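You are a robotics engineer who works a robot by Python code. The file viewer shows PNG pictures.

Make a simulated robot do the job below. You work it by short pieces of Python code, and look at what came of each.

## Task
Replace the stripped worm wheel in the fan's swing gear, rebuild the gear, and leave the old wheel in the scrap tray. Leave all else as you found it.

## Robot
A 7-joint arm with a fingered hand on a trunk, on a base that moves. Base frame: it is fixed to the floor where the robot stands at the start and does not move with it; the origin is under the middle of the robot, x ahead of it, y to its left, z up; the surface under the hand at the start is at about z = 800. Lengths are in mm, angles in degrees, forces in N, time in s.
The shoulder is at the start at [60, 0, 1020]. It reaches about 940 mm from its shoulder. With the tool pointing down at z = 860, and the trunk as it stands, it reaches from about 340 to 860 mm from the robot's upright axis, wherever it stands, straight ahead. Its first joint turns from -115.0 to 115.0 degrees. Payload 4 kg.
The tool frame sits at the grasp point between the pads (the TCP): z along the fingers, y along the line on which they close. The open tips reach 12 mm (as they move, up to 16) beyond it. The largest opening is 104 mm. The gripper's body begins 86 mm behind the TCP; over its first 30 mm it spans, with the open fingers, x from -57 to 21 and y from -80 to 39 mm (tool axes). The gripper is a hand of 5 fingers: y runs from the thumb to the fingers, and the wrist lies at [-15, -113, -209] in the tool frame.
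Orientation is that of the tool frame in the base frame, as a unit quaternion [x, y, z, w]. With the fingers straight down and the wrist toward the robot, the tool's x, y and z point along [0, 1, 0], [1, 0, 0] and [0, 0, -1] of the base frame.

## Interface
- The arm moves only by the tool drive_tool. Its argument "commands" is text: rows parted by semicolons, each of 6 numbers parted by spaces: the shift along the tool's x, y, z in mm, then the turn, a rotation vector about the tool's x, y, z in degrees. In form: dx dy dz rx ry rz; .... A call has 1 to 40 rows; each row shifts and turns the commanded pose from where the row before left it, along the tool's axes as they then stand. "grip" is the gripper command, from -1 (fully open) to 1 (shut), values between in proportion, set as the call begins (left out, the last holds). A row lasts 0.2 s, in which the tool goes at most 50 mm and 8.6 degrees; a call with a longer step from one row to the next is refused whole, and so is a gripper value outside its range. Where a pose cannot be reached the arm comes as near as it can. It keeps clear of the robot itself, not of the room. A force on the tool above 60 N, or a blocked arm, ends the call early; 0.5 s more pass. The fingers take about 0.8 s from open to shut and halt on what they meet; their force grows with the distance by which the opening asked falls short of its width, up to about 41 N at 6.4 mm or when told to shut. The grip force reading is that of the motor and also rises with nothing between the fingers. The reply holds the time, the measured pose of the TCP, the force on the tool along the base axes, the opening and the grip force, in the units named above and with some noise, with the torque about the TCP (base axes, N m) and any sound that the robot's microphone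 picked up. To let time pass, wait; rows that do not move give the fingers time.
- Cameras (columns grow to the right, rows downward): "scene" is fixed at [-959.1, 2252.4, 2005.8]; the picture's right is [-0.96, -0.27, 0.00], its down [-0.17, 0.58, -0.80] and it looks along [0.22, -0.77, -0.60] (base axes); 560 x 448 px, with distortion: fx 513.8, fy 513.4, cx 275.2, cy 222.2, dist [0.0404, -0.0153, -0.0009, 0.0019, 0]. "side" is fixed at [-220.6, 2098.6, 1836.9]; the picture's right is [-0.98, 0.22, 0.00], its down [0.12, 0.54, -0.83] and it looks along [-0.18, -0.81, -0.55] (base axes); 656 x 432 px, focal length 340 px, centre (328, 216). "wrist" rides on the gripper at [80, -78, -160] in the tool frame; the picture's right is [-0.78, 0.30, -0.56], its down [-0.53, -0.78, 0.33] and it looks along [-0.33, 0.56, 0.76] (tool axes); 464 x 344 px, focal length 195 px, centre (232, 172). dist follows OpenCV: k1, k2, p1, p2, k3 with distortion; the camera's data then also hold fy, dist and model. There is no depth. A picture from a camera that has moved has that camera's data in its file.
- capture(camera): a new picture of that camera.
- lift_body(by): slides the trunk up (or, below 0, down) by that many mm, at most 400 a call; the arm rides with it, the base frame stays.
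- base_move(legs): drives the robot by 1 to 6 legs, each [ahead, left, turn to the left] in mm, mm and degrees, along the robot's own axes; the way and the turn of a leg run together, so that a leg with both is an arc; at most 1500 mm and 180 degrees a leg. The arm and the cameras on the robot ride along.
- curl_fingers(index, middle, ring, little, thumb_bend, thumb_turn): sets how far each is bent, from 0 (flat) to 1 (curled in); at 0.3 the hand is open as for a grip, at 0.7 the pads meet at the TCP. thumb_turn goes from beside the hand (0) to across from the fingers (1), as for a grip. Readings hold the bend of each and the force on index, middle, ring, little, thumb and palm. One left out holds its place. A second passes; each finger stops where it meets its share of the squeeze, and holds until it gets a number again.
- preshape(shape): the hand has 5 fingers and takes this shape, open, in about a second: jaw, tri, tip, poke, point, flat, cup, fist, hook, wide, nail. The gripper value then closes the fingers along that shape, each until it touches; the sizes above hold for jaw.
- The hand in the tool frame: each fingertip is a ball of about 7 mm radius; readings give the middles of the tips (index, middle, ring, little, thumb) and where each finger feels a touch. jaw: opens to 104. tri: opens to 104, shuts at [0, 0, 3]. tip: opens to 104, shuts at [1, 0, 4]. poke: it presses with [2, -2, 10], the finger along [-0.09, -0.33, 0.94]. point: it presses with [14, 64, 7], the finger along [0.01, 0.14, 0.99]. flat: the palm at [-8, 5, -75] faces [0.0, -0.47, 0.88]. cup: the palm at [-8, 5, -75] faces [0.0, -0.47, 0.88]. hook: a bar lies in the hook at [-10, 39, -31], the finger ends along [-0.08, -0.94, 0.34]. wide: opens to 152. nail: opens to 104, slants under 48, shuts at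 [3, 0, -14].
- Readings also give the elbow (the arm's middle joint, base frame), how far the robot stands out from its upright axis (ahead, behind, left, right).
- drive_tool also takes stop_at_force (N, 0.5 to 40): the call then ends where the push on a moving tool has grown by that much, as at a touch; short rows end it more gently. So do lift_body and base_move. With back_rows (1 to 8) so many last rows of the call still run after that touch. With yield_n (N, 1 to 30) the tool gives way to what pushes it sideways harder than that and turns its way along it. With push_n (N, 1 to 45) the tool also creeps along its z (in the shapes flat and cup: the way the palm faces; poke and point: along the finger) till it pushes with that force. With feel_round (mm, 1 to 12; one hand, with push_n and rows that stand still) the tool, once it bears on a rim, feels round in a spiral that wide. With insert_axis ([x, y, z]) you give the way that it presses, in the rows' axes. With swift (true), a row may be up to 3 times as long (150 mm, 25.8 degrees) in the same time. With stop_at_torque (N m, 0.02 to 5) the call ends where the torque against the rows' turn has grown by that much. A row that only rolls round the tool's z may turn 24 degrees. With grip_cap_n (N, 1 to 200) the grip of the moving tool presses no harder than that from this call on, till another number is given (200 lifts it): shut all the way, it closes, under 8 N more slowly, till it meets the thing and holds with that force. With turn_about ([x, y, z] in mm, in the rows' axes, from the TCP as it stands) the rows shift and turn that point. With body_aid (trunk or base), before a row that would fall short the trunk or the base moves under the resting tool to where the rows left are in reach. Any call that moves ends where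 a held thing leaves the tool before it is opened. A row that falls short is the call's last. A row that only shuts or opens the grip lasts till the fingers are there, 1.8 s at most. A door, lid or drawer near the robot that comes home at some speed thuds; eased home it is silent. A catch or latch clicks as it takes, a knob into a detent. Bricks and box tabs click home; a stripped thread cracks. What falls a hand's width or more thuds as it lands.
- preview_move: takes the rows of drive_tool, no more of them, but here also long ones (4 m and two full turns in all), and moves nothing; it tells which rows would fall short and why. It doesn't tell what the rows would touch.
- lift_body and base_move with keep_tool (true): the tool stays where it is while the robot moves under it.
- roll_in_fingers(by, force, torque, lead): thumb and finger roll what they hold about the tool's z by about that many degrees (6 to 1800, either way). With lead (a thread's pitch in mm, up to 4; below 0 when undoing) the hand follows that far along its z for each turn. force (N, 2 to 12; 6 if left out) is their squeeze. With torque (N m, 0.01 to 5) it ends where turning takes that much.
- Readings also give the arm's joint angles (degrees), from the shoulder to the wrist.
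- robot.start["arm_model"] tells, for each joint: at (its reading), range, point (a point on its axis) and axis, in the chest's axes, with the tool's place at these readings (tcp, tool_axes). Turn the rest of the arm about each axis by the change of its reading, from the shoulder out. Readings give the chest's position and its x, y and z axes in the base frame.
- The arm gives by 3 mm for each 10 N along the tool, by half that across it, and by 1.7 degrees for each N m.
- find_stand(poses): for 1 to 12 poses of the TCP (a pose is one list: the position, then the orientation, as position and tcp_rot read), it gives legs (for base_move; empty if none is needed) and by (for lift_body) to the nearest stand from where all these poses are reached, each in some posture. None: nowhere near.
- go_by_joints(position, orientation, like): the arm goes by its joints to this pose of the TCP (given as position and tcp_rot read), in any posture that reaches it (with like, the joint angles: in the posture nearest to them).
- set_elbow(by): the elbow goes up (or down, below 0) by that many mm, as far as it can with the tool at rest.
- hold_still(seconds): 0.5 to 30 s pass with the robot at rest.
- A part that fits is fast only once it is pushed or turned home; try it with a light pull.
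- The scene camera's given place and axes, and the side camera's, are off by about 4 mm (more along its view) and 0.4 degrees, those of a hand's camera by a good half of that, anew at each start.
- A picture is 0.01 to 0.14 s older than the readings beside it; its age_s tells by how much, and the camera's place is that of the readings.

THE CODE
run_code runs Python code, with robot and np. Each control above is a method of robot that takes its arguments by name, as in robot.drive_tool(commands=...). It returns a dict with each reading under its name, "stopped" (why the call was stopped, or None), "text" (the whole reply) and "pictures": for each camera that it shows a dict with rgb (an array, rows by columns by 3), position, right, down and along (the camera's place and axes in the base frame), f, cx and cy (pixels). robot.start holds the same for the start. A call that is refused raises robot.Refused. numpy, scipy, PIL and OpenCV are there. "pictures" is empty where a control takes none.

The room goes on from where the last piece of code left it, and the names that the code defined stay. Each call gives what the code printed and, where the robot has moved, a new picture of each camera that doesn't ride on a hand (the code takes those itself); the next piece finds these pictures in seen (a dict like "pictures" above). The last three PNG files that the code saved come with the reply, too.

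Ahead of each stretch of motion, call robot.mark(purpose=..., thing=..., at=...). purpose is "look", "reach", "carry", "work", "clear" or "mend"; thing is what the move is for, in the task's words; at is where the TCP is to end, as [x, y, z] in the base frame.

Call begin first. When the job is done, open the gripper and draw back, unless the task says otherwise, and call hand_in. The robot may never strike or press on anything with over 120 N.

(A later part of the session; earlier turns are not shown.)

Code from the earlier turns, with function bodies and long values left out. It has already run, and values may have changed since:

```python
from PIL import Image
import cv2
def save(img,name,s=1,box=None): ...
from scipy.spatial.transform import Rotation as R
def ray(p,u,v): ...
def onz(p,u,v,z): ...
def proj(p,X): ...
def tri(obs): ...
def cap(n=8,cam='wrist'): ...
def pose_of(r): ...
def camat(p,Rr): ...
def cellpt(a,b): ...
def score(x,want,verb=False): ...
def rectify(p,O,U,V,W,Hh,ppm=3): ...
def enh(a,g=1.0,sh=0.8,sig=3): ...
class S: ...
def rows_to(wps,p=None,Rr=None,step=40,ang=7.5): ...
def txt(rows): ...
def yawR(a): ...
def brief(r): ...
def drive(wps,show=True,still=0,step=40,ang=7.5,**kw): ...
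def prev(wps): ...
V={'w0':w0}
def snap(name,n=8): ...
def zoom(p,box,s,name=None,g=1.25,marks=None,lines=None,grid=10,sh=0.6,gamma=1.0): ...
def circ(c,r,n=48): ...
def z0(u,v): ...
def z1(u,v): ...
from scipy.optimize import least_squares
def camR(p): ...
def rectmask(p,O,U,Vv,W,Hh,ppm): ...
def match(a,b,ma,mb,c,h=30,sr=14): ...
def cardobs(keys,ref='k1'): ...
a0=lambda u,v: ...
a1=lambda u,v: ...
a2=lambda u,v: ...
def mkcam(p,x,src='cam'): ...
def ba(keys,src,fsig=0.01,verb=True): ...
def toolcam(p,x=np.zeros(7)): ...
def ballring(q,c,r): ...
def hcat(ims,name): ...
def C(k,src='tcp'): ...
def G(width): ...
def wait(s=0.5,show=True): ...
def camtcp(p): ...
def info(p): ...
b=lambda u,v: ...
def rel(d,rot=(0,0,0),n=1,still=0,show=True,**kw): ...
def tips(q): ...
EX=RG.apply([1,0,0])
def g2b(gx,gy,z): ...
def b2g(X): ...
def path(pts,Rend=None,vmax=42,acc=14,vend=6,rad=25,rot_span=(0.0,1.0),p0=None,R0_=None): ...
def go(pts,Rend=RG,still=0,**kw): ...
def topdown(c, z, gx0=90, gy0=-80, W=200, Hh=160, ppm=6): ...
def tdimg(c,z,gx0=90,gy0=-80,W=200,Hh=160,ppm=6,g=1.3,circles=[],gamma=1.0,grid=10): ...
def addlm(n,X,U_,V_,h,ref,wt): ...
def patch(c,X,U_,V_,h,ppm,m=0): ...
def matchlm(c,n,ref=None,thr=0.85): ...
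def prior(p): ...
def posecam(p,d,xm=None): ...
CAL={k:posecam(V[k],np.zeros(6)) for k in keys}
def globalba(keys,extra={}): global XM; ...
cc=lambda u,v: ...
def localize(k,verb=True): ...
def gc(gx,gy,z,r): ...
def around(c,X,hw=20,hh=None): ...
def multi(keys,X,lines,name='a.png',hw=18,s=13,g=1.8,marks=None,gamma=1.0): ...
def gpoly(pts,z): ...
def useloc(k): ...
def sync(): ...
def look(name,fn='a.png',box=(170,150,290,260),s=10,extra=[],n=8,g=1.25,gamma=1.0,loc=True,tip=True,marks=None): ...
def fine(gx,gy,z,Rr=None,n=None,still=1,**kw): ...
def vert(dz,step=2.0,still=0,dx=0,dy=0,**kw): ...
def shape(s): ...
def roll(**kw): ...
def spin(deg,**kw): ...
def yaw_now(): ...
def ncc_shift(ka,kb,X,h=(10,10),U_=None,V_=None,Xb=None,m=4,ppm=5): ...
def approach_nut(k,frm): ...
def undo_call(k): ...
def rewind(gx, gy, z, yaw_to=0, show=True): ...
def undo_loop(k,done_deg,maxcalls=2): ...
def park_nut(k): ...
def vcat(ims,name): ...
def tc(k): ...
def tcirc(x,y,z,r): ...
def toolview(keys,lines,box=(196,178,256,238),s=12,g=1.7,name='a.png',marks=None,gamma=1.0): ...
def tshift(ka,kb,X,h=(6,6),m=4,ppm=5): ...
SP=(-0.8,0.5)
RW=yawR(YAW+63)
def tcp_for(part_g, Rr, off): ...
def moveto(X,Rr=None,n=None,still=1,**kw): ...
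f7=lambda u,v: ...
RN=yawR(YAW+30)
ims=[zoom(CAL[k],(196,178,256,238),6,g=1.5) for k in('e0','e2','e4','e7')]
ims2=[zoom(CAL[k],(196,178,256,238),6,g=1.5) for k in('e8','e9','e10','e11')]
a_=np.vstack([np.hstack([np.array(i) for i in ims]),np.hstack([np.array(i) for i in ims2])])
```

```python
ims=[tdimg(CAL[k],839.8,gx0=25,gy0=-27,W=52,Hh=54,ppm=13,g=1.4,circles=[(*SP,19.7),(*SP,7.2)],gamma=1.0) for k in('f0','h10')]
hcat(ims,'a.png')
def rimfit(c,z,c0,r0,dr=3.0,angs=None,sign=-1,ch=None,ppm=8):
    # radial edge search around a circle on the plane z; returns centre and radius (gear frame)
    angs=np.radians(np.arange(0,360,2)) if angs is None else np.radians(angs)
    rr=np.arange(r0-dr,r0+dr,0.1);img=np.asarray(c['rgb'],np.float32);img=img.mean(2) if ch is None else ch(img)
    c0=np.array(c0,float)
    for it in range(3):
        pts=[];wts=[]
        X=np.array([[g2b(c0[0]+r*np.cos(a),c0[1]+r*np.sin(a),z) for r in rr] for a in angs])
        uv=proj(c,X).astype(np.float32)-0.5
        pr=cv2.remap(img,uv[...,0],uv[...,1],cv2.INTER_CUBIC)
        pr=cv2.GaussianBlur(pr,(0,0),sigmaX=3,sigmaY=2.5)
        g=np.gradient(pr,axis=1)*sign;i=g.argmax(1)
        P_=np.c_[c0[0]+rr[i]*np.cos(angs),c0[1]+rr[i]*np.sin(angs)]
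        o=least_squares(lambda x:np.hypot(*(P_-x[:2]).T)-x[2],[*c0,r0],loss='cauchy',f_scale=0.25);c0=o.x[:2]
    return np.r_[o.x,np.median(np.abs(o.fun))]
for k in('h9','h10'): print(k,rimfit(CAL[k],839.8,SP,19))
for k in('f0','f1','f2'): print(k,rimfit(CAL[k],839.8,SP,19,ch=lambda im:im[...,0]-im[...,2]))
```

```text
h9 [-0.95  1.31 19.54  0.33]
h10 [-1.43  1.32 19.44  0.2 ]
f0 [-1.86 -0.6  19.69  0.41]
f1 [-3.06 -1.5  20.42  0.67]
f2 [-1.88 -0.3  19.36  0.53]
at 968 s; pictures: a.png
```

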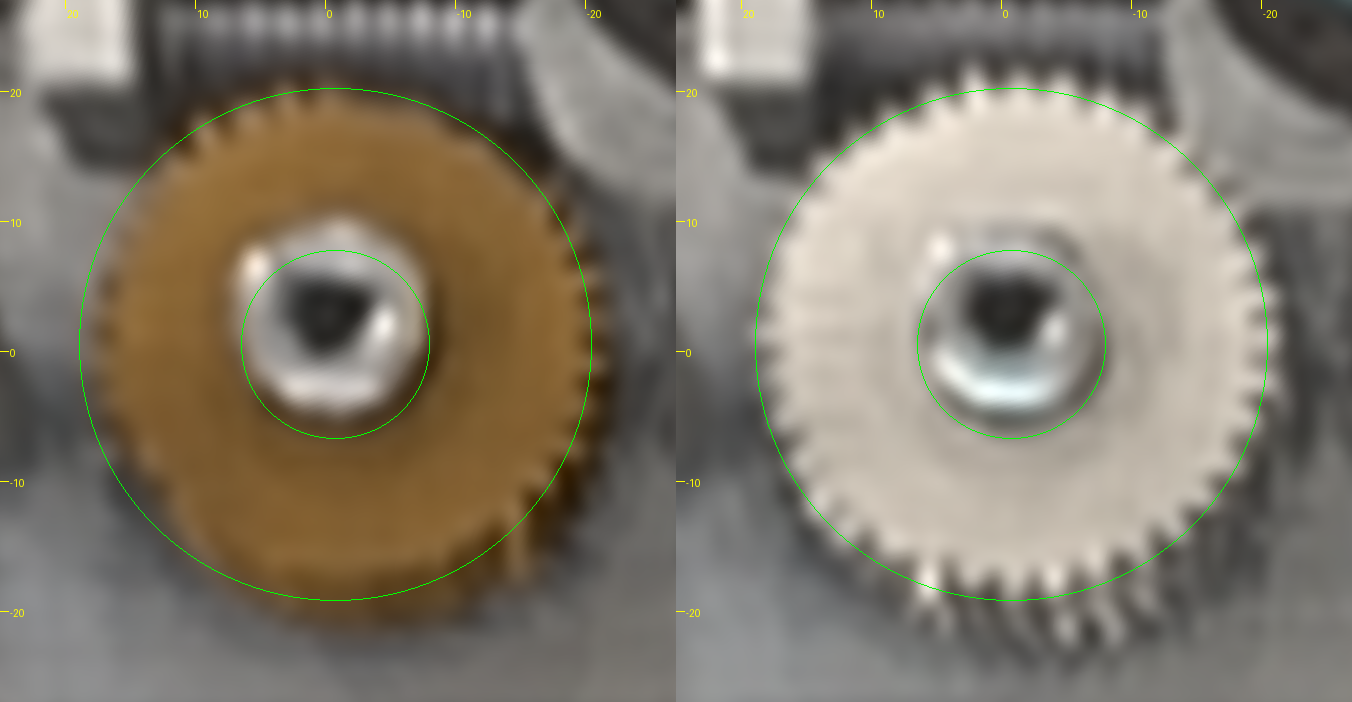

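```python
for k in('e11','h10','h4'): print(k,b2g(CAL[k]['tcp'][0]))
ims=[tdimg(CAL[k],809,gx0=152,gy0=70,W=42,Hh=44,ppm=11,g=1.6,circles=[(131,92,11),(131,92,7.2)],gamma=0.9) for k in('e11','h10','h4')]
hcat(ims,'a.png')
ims=[tdimg(CAL[k],848,gx0=20,gy0=-22,W=42,Hh=44,ppm=11,g=1.6,circles=[(*SP,11),(*SP,7.2)],gamma=0.9) for k in('e0','e1','e2')]
hcat(ims,'b.png')
for k in('e0','e1','e2','e3','e4','e5','e6'): print(k,b2g(CAL[k]['tcp'][0]),V[k]['r']['width'])
```

```text
e11 [130.7   89.93 817.74]
h10 [ -0.37   0.03 905.28]
h4 [  0.38   2.08 899.38]
e0 [ -0.48   0.98 867.07] 40.1
e1 [ -0.31   1.51 856.73] 27.2
e2 [ -0.43   1.48 849.98] 26.8
e3 [ -0.53   1.31 851.33] 17.3
e4 [ -1.01   1.4  852.14] 17.1
e5 [ -0.53   1.25 852.6 ] 25.0
e6 [ -0.56   1.03 852.49] 13.7
at 968 s; pictures: a.png, b.png
```

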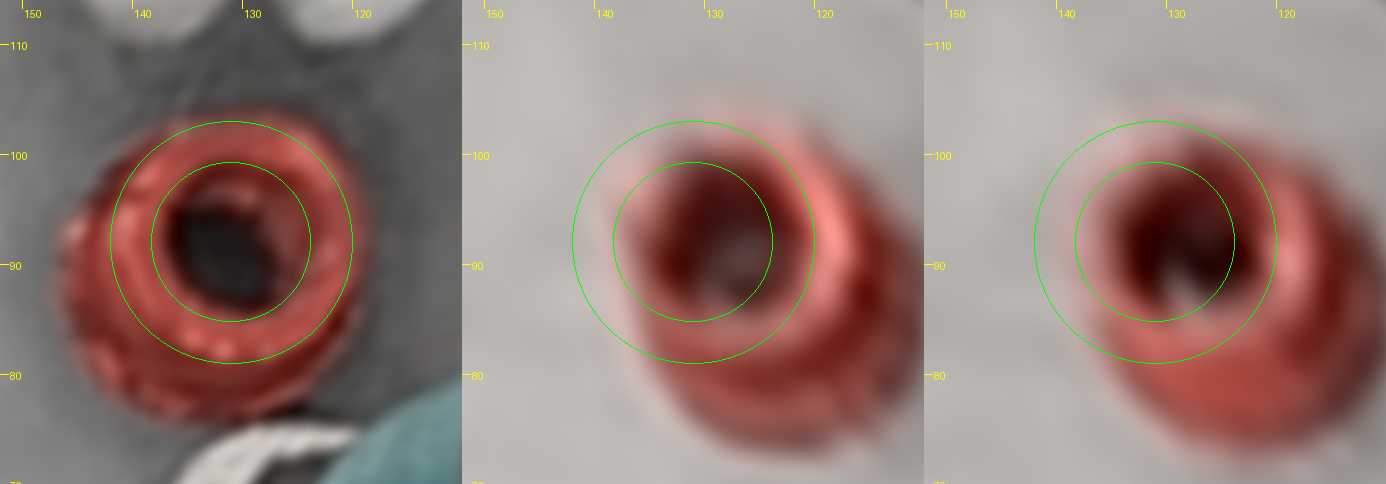

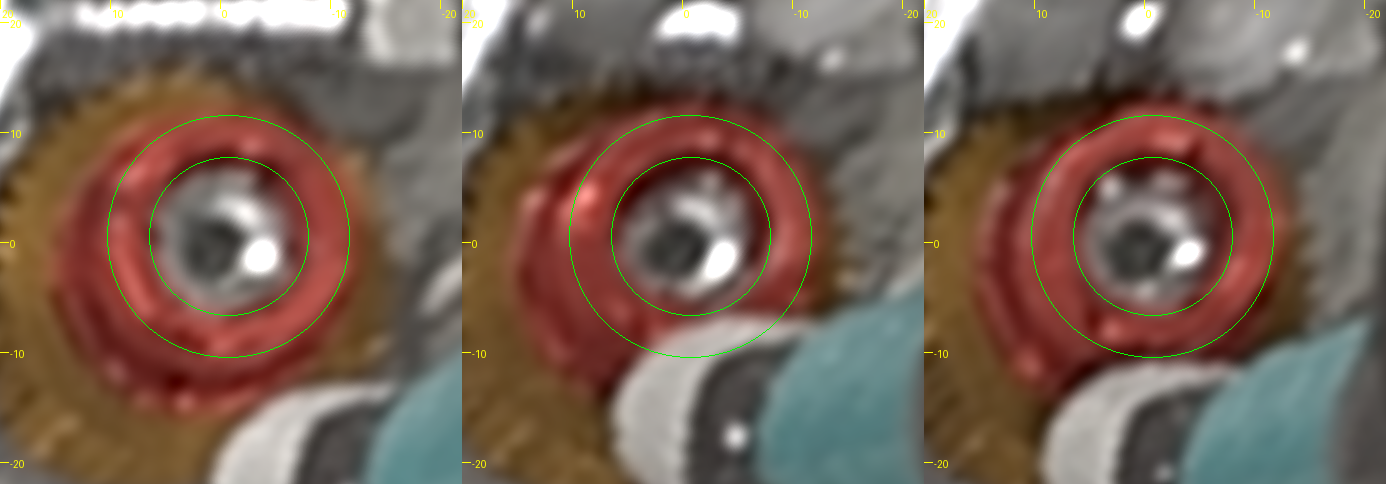

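```python
CL=(129,94)
robot.mark(purpose='reach',thing='clutch',at=g2b(*CL,810).round(1).tolist())
shape('nail')
r=go([g2b(30,22,912),g2b(*CL,895),g2b(*CL,835)],RN,rad=45,rot_span=(0,0.7),vend=4,still=1,grip=G(38))
print(r['fingertips'],r['bend'])
c=look('i0','a.png',box=(170,150,290,270),s=8,extra=[gc(*CL,807.5,11),gc(*CL,807.5,7.2)],g=1.5)
```

```text
t 968.7 p [586.1 -96.4 906.4] rot [ 0.    0.   52.66] F [1.0, -0.6, -0.1] T [-0.04, 0.01, -0.02] w 94.7 gf 0.0 ff [0.0, 0.0, 0.1, 0.0, 0.0, 0.0] stop: None
t 971.0 p [704.7  13.7 835.1] rot [ 0.16 -0.49 19.06] F [-0.2, 0.6, 0.5] T [0.0, 0.05, -0.02] w 38.1 gf 0.0 ff [0.1, 0.1, 0.0, 0.1, 0.1, 0.0] stop: None
    ["joints allow a turn about the tool's z of: [40.0, -80.0]"]
[[1.7, 25.7, -13.9], [-9.0, -4.2, -47.1], [-25.8, -6.7, -55.0], [-36.1, -7.2, -62.6], [1.4, -27.1, -14.8]] [0.66, 0.93, 0.95, 0.96, 0.45, 1.0]
   loc i0 n 8 near 0 d [-1.69 -0.49 -0.72 -0.01  0.01 -0.01] rms 0.13 TCP(g) [129.57  94.29 834.38] tilt(g) [ -0.46   0.31 -29.94]
at 971 s; pictures: scene, side, a.png
```

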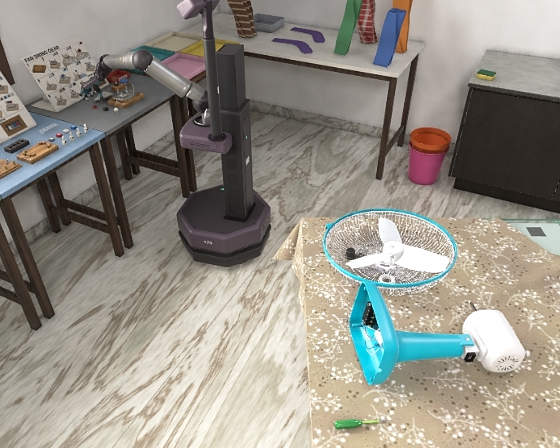

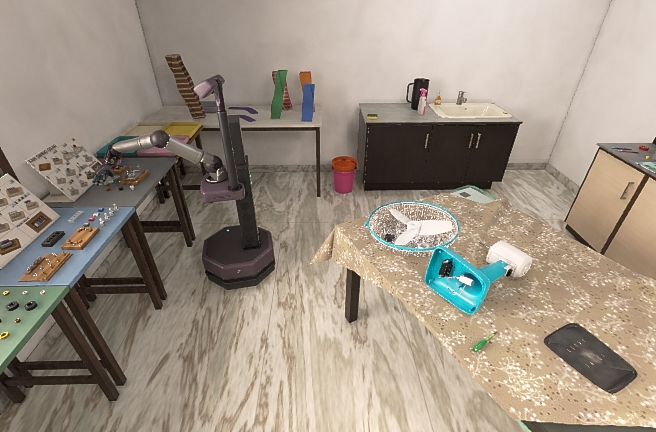

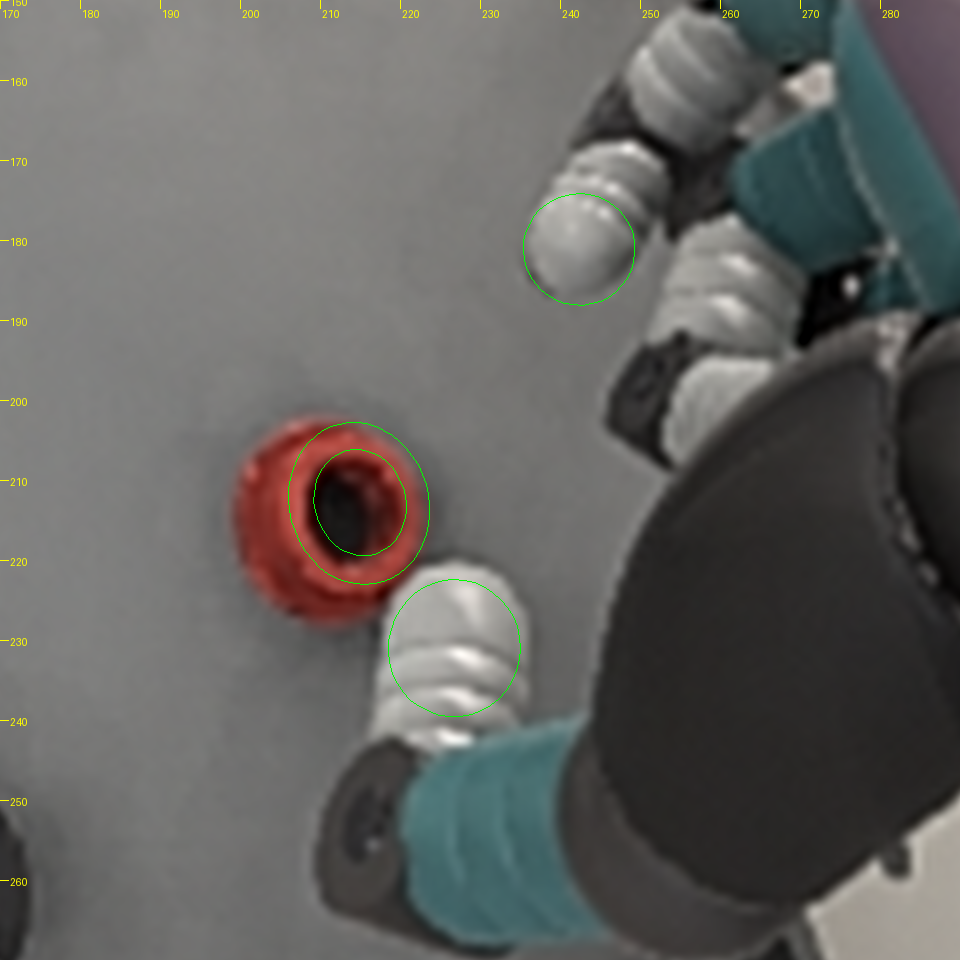

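```python
red=lambda im: im[...,0]-0.5*(im[...,1]+im[...,2])
print(rimfit(CAL['i0'],807.5,CL,7.2,dr=2,sign=1,ch=lambda im:im[...,0]))
OFFC=np.array([2.0,-0.6,0])
CL=(129.3,93.8)
moveto(tcp_for((*CL,804),RN,OFFC),RN,n=6)
c=look('i1','a.png',box=(190,160,280,260),s=9,extra=[gc(*CL,807.5,11),gc(*CL,807.5,7.2),gc(*CL,801,13.5)],g=1.5)
print(rimfit(CAL['i1'],807.5,CL,7.2,dr=2,sign=1,ch=lambda im:im[...,0]))
print(S.r['fingertips'])
```

```text
[128.78  92.29   7.26   0.13]
t 972.7 p [704.6  10.2 804.8] rot [-0.08  0.08 19.28] F [0.4, -0.2, -0.8] T [0.0, 0.01, 0.02] w 38.1 gf 0.0 ff [0.1, 0.1, 0.1, 0.1, 0.0, 0.0] stop: None
    ["joints allow a turn about the tool's z of: [40.0, -80.0]"]
   loc i1 n 9 near 0 d [-0.35  0.34 -0.35 -0.05  0.01  0.02] rms 0.27 TCP(g) [127.18  96.01 804.45] tilt(g) [  0.16   0.01 -29.96]
[128.95  92.58   7.29   0.11]
[[1.7, 25.7, -13.9], [-9.0, -4.2, -47.1], [-25.8, -6.7, -55.0], [-36.1, -7.2, -62.6], [1.4, -27.1, -14.8]]
at 973 s; pictures: scene, side, a.png
```

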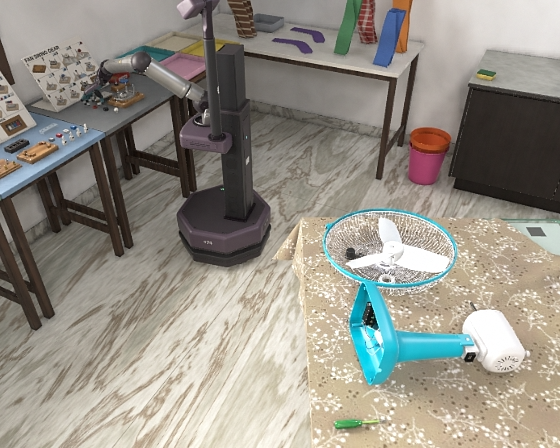

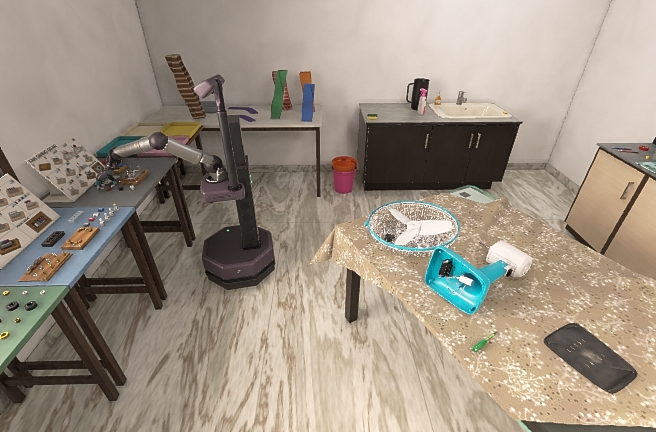

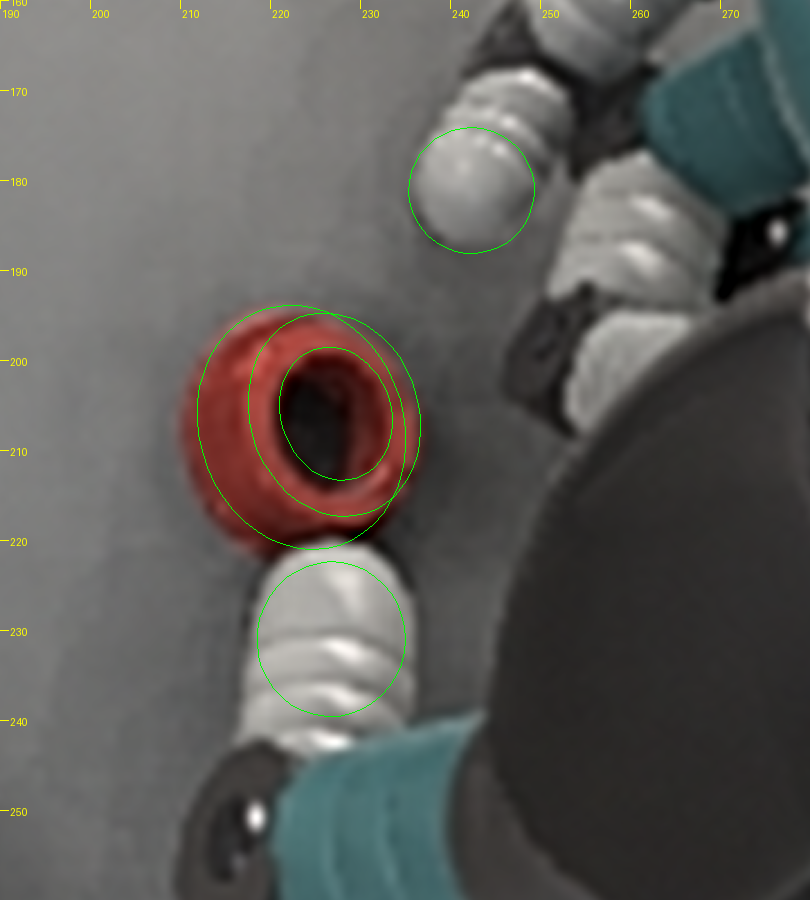

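```python
CL=(129.1,91.9)
moveto(tcp_for((*CL,798.5),RN,OFFC),RN,n=3,still=0,stop_at_force=3)
r=rel([0,0,0],n=1,still=4,push_n=3)
c=look('i2','a.png',box=(190,160,280,260),s=9,extra=[gc(*CL,808.5,11),gc(*CL,808.5,7.2),gc(*CL,801,13.5)],g=1.5)
print(rimfit(CAL['i2'],808.5,CL,7.2,dr=2,sign=1,ch=lambda im:im[...,0]))
print(S.r['fingertips'])
```

```text
t 973.8 p [701.8  13.2 798.8] rot [ 0.08  0.08 19.28] F [0.2, -0.2, -0.5] T [0.0, -0.01, 0.02] w 38.1 gf 0.0 ff [0.0, 0.1, 0.1, 0.1, 0.0, 0.0] stop: None
    ["joints allow a turn about the tool's z of: [40.0, -80.0]"]
t 975.3 p [700.7  14.  794. ] rot [ 0.08  0.08 19.28] F [-0.3, 0.5, 1.7] T [0.02, -0.04, -0.01] w 37.9 gf 0.0 ff [1.6, 0.0, 0.0, 0.0, 0.0, 0.0] stop: None
    ['mean force: [0.02, -0.13, 0.25]', 'touch: [[4.8, 22.6, -7.4], -, -, -, -]', "joints allow a turn about the tool's z of: [40.0, -80.0]"]
   tips [1.7, 25.7, -13.9] [-9.0, -4.2, -47.1] [1.5, -27.0, -14.7]
   loc i2 n 9 near 0 d [-0.23 -1.15 -1.8  -0.07  0.02  0.  ] rms 0.34 TCP(g) [128.74  91.87 792.2 ] tilt(g) [  0.12   0.04 -29.92]
[129.36  90.99   7.1    0.22]
[[1.7, 25.7, -13.9], [-9.0, -4.2, -47.1], [-25.8, -6.7, -55.0], [-36.1, -7.2, -62.6], [1.5, -27.0, -14.7]]
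at 975 s; pictures: scene, side, a.png
```

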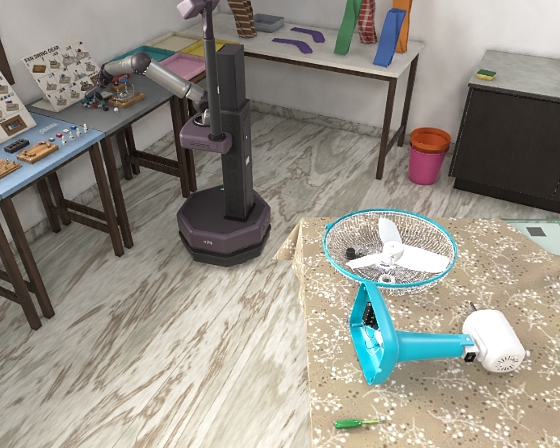

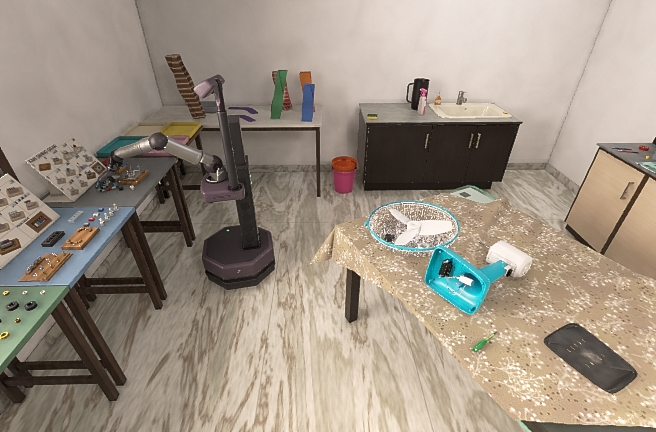

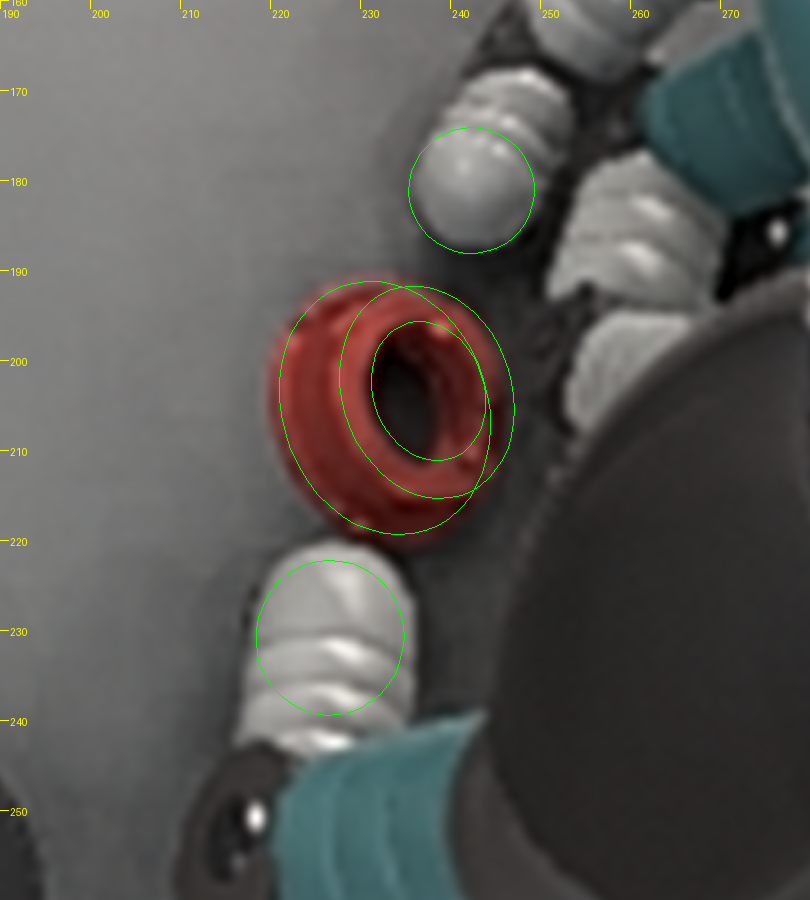

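```python
def tfit(k,z,c0,r0,dr=2.0,angs=None,sign=1,ch=lambda im:im[...,0]):
    c=tc(k);angs=np.radians(np.arange(0,360,3) if angs is None else angs)
    rr=np.arange(r0-dr,r0+dr,0.1);img=ch(np.asarray(c['rgb'],np.float32));c0=np.array(c0,float)
    for it in range(3):
        X=np.stack([c0[0]+rr[None]*np.cos(angs)[:,None],c0[1]+rr[None]*np.sin(angs)[:,None],np.full((len(angs),len(rr)),z)],-1)
        uv=proj(c,X).astype(np.float32)-0.5
        pr=cv2.GaussianBlur(cv2.remap(img,uv[...,0],uv[...,1],cv2.INTER_CUBIC),(0,0),sigmaX=3,sigmaY=1.5)
        i=(np.gradient(pr,axis=1)*sign).argmax(1)
        P_=np.c_[c0[0]+rr[i]*np.cos(angs),c0[1]+rr[i]*np.sin(angs)]
        o=least_squares(lambda x:np.hypot(*(P_-x[:2]).T)-x[2],[*c0,r0],loss='cauchy',f_scale=0.25);c0=o.x[:2]
    return np.r_[o.x,np.median(np.abs(o.fun))]
for z in(-14.2,-15.2,-16.2,-17.2): print(z,tfit('i2',z,(1.5,-0.5),7.2))
print('flange',tfit('i2',-7.2,(1.5,-0.5),13.8,angs=np.arange(-110,30,3),sign=-1,ch=red))
x,y=tfit('i2',-15.7,(1.5,-0.5),7.2)[:2]
toolview(['i2'],[tcirc(x,y,-15.7,7.2),tcirc(x,y,-15.7,11),tcirc(x,y,-7.2,13.5),tcirc(x,y,-7.2,7.2),tcirc(x,y,-9.7,13.5)],box=(212,180,256,228),s=20,g=1.9)
```

```text
-14.2 [-0.16  0.63  7.19  0.22]
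-15.2 [0.38 0.1  7.14 0.25]
-16.2 [ 0.93 -0.44  7.1   0.21]
-17.2 [ 1.47 -0.99  7.03  0.23]
flange [-0.37  0.45 14.05  0.09]
at 975 s; pictures: a.png
```

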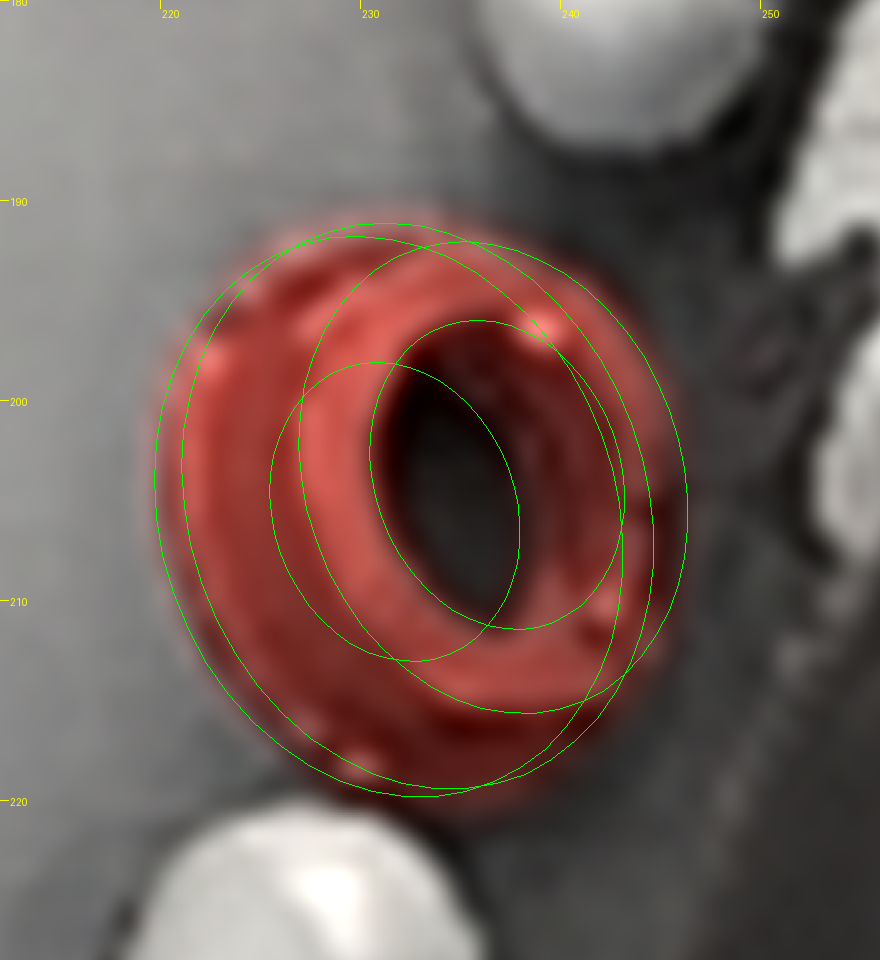

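```python
rel([-1.8,0.7,0],n=1,still=1)
c=look('i3',None,loc=False); print(tfit('i3',-15.2,(1.5,-0.5),7.2))
r=rel([0,0,0],n=1,still=6,grip=1,grip_cap_n=5,push_n=3)
c=look('i4',None,loc=False); print(tfit('i4',-15.2,(1.5,-0.5),7.2))
x,y=2.0,-0.6
toolview(['i3','i4'],[tcirc(x,y,-15.2,7.2),tcirc(x,y,-15.2,11),tcirc(x,y,-7.2,14)],box=(208,172,260,236),s=13,g=1.7)
```

```text
t 976.2 p [703.7  12.9 793.2] rot [-0.33 -0.16 19.22] F [-0.9, 1.4, 3.8] T [-0.03, -0.06, -0.01] w 37.3 gf 0.0 ff [3.3, 0.0, 0.0, 0.0, 0.0, 0.1] stop: None
    ['touch: [[5.1, 22.2, -7.2], -, -, -, -]', "joints allow a turn about the tool's z of: [40.0, -80.0]"]
   tips [1.6, 24.6, -14.3] [-9.0, -4.2, -47.1] [1.5, -27.0, -14.7]
[ 1.48 -0.14  7.15  0.15]
t 978.3 p [703.4  11.1 793.2] rot [-0.16  0.   19.38] F [0.5, -1.2, 3.9] T [0.03, 0.03, 0.01] w 20.1 gf 4.8 ff [8.2, 0.1, 0.1, 0.1, 8.1, 0.0] stop: None
    ['mean force: [-0.02, 0.03, 3.68]', 'touch: [[3.4, 10.0, -8.0], -, -, -, [0.9, -16.9, -6.8]]', "joints allow a turn about the tool's z of: [40.0, -80.0]"]
   tips [3.5, 15.1, -13.2] [-9.1, -3.2, -53.4] [3.3, -23.4, -14.2]
[ 2.74 -3.23  7.41  0.15]
at 978 s; pictures: scene, side, a.png
```

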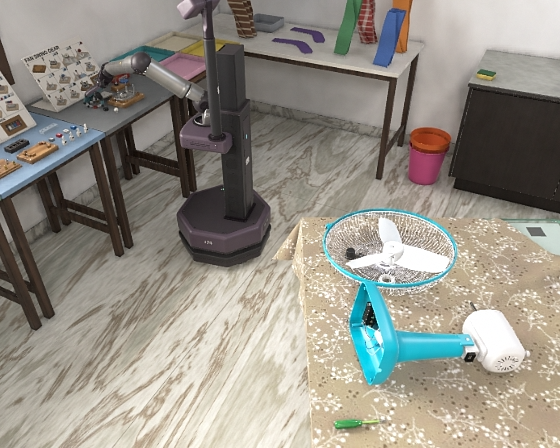

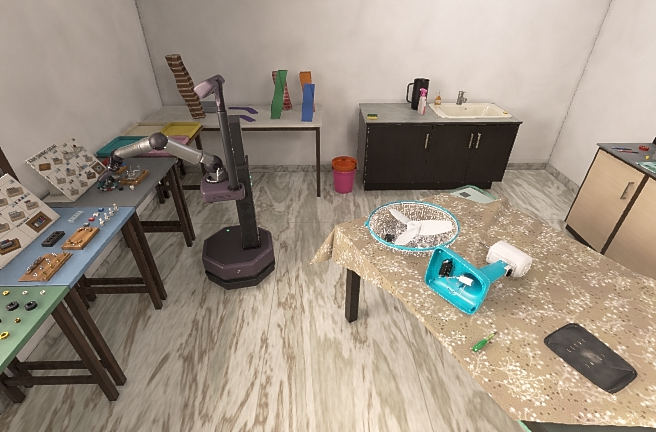

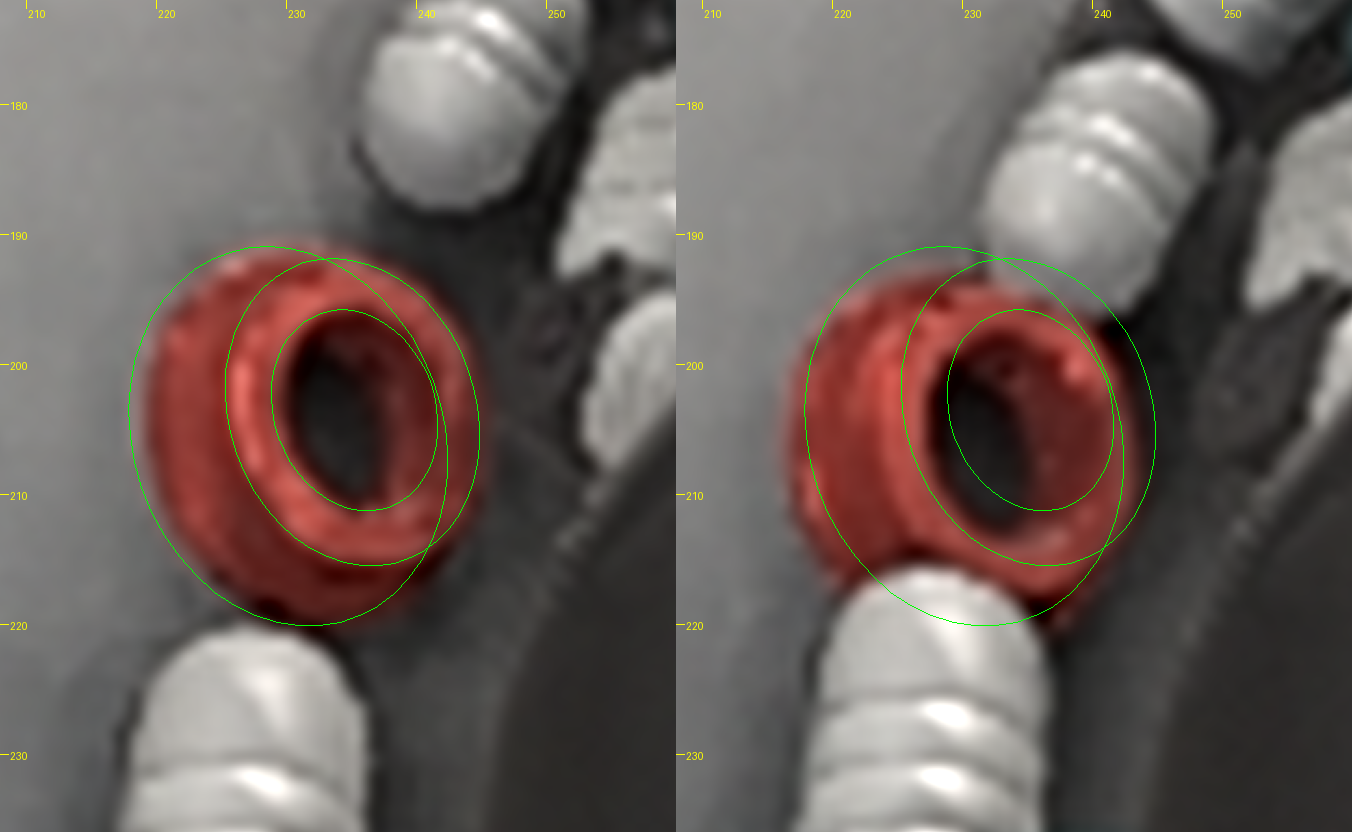

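```python
robot.mark(purpose='carry',thing='clutch',at=g2b(*SP,833).round(1).tolist())
r=vert(32,8)
print(r['fingertips'][0],r['fingertips'][4])
c=look('i5',None,loc=False); print(tfit('i5',-15.2,(2.5,-3),7.2))
x,y=2.7,-3.3
toolview(['i4','i5'],[tcirc(x,y,-15.2,7.2),tcirc(x,y,-15.2,11),tcirc(x,y,-7.2,14),tcirc(x,y,-7.2,7.2)],box=(208,172,260,236),s=13,g=1.7)
```

```text
t 979.6 p [703.   11.9 825.4] rot [-0.24 -0.08 19.38] F [0.2, -0.1, 0.7] T [0.0, -0.01, 0.02] w 20.9 gf 5.3 ff [6.0, 0.0, 0.0, 0.0, 5.9, 0.0] stop: None
    ['touch: [[0.3, 9.6, -7.2], -, -, -, [-0.5, -17.1, -7.4]]', "joints allow a turn about the tool's z of: [40.0, -80.0]"]
[3.5, 15.1, -13.2] [2.8, -23.1, -15.1]
[ 3.18 -2.62  7.15  0.15]
at 980 s; pictures: scene, side, a.png
```

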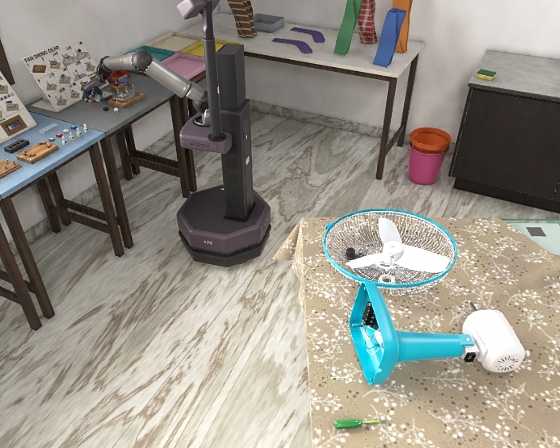

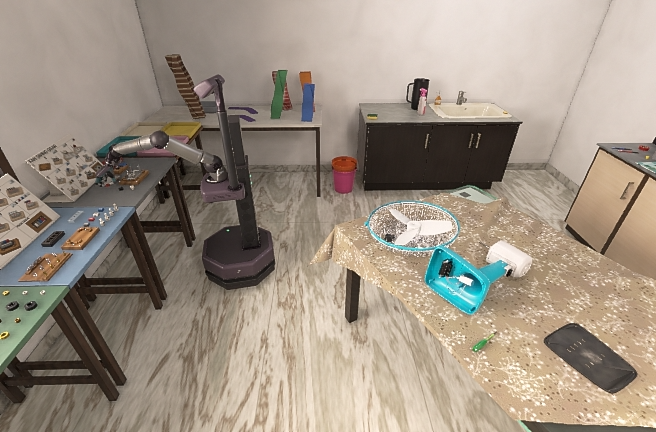

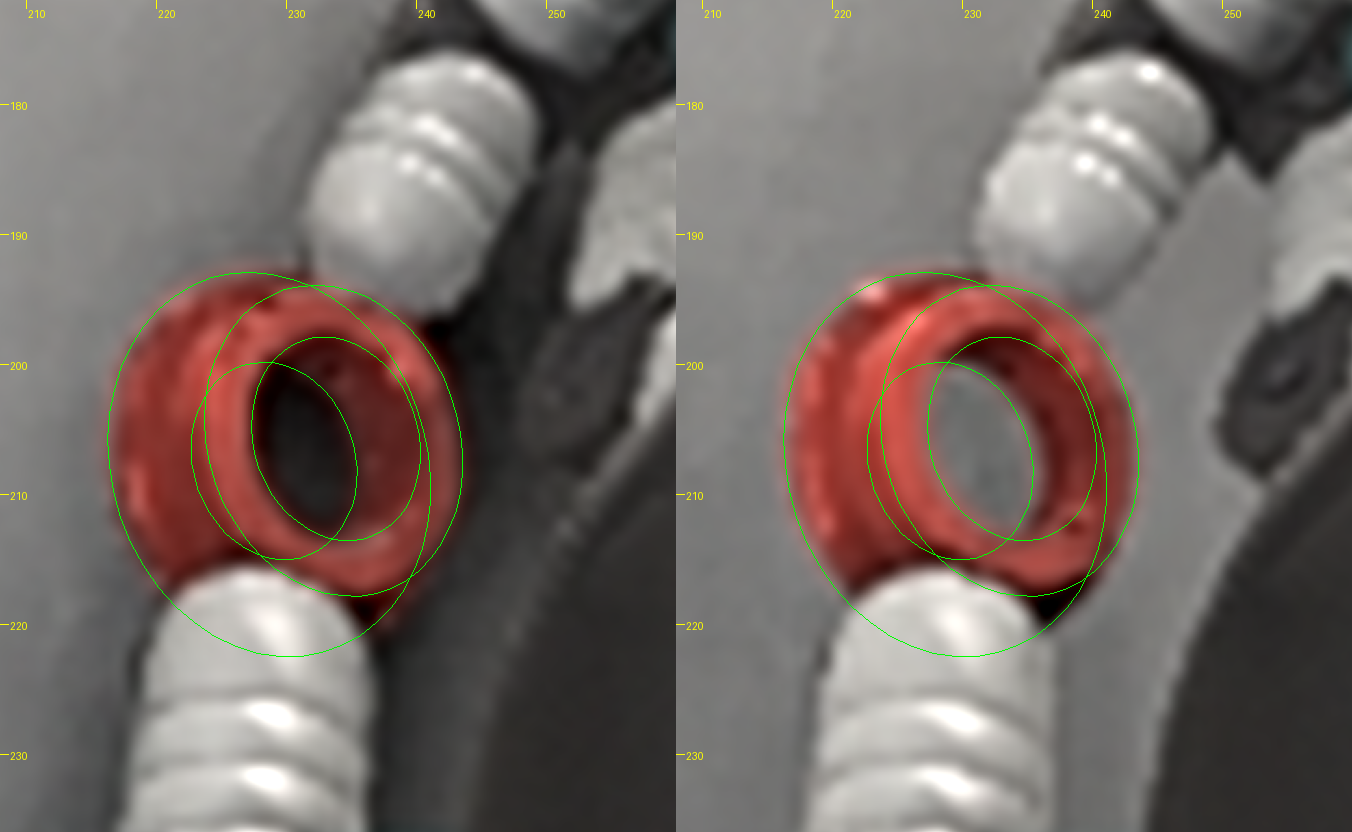

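```python
OFFC=np.array([2.3,-3.2,0])
r=go([g2b(*CL,900),tcp_for((*SP,905),RN,OFFC),tcp_for((*SP,868),RN,OFFC)],RN,rad=35,vmax=36,acc=12,vend=4,still=1)
c=look('i6','a.png',box=(170,150,290,270),s=8,extra=[gc(*SP,845.4,7)],g=1.3); print(tfit('i6',-15.2,(2.5,-3),7.2),r['fingertips'][0],r['fingertips'][4])
print('want',b2g(tcp_for((*SP,868),RN,OFFC)))
x,y=2.7,-3.3
toolview(['i5','i6'],[tcirc(x,y,-15.2,7.2),tcirc(x,y,-15.2,11),tcirc(x,y,-7.2,14),tcirc(x,y,-7.2,7.2)],box=(208,172,260,236),s=13,g=1.5,name='b.png')
```

```text
t 982.1 p [591.4 -98.3 869. ] rot [-0.16  0.   19.38] F [0.1, -0.2, 0.8] T [0.02, 0.01, -0.01] w 20.9 gf 4.5 ff [5.8, 0.1, 0.0, 0.1, 5.7, 0.0] stop: None
    ['touch: [[0.0, 9.7, -8.8], -, -, -, [0.8, -16.9, -7.4]]', "joints allow a turn about the tool's z of: [60.0, -100.0]"]
   loc i6 n 40 near 15 d [-0.45 -0.35 -0.63 -0.02 -0.04 -0.17] rms 0.26 TCP(g) [ -1.15   4.95 868.37] tilt(g) [ -0.09  -0.23 -29.99]
[ 3.7  -2.65  7.09  0.27] [3.5, 15.1, -13.2] [2.8, -23.1, -15.1]
want [ -1.19   4.42 868.  ]
at 982 s; pictures: scene, side, a.png, b.png
```

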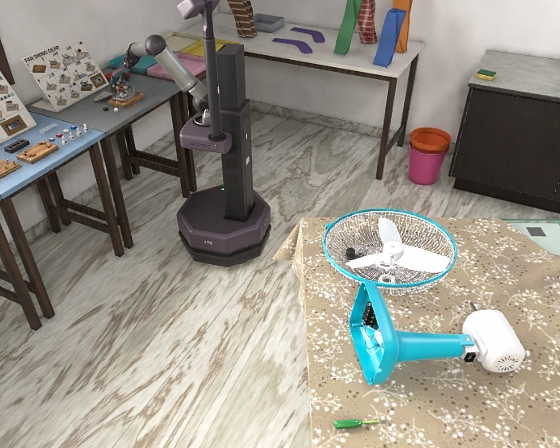

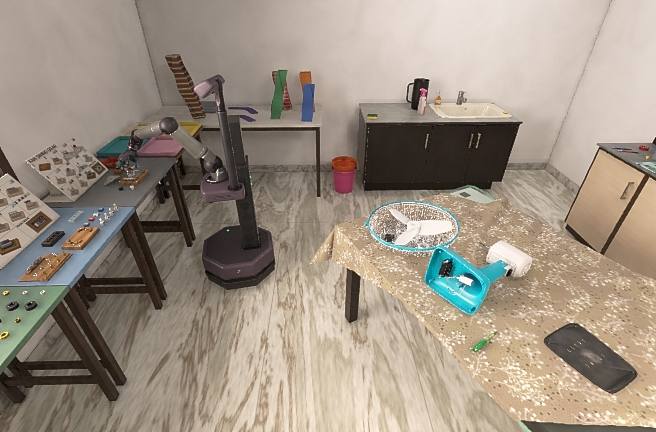

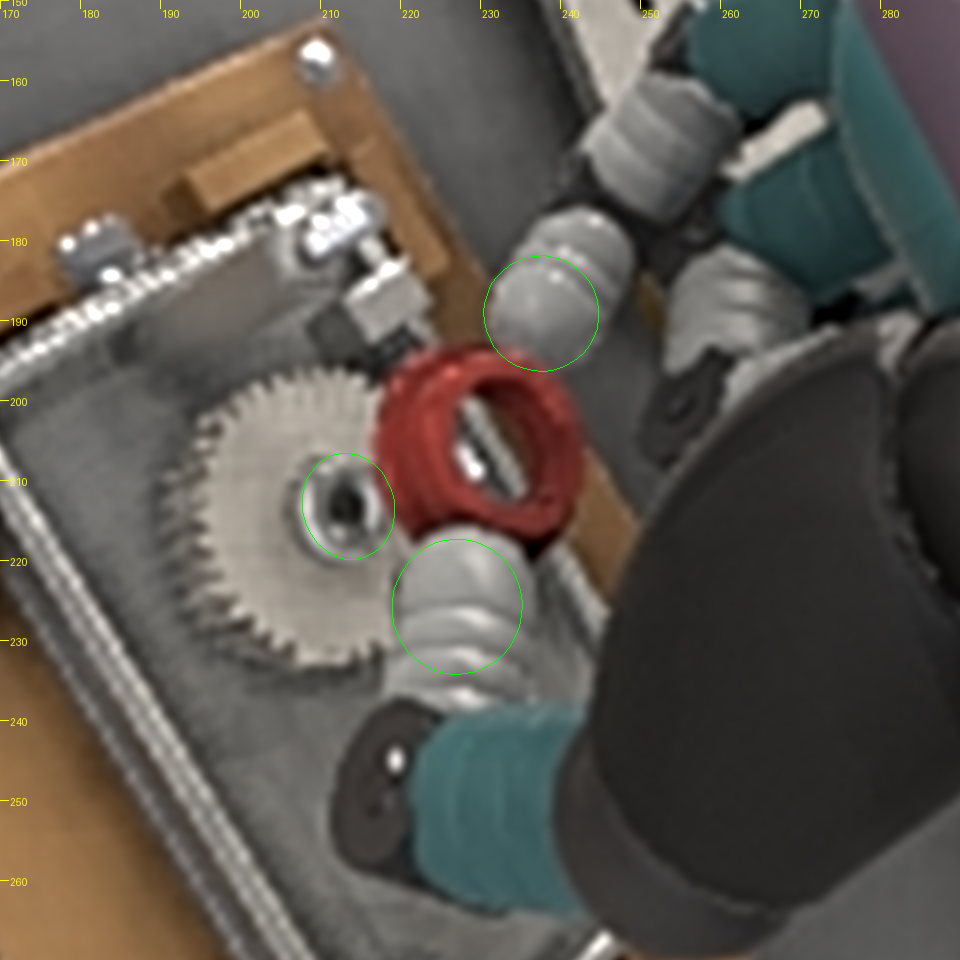

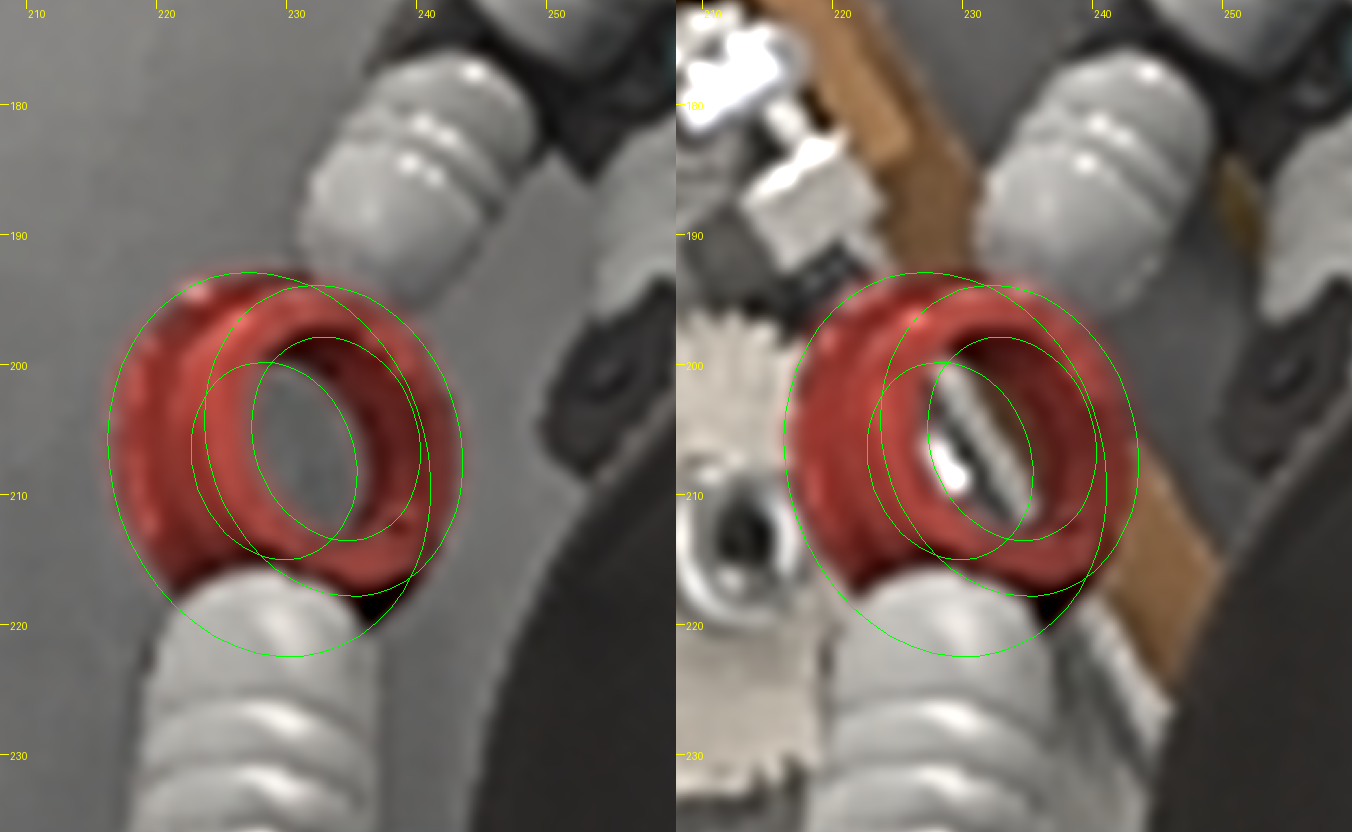

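```python
def rays_of(c,box,ss=3):
    u,v=np.meshgrid(np.arange(box[0],box[2],1/ss)+0.5/ss,np.arange(box[1],box[3],1/ss)+0.5/ss)
    d=(u[...,None]-c['cx'])/c['f']*np.array(c['right'])+(v[...,None]-c['cy'])/c['f']*np.array(c['down'])+np.array(c['along'])
    return np.array(c['position']),d
def sil(o,d,pose,prof,rb,H,nz=17):
    Rp=R.from_rotvec([pose[3],pose[4],0],degrees=True)
    o2=Rp.inv().apply(o-pose[:3]);d2=Rp.inv().apply(d.reshape(-1,3)).reshape(d.shape)
    m=np.zeros(d.shape[:2])
    for h in np.r_[np.linspace(0,H,nz),[p[0] for p in prof]]:
        t=(-h-o2[2])/d2[...,2];r_=np.hypot(o2[0]+t*d2[...,0],o2[1]+t*d2[...,1])
        Ro=max([p[1] for p in prof if h<=p[0]+1e-9])
        m=np.maximum(m,np.clip(np.minimum(Ro-r_,r_-rb)/0.35+0.5,0,1))
    return m
box=(210,186,250,228)
def redalpha(k):
    im=np.asarray(tc(k)['rgb'],np.float32)[box[1]:box[3],box[0]:box[2]]
    a=(im[...,0]-0.5*(im[...,1]+im[...,2]))/(im[...,0]+3)
    return np.clip(a/0.5,0,1),im
def model(k,pose,dims):
    o,d=rays_of(tc(k),box);m=sil(o,d,pose,[(dims[0],dims[1]),(dims[3],dims[2])],dims[4],dims[3])
    m=cv2.GaussianBlur(m,(0,0),2.0);return cv2.resize(m,(box[2]-box[0],box[3]-box[1]),interpolation=cv2.INTER_AREA)
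ims=[]
for k in('i2','i3','i4','i5','i6'):
    a,im=redalpha(k);ims.append(Image.fromarray((a*255).astype(np.uint8)).resize((280,294),Image.NEAREST).convert('RGB'))
hcat(ims,'a.png')
```

```text
at 982 s; pictures: a.png
```

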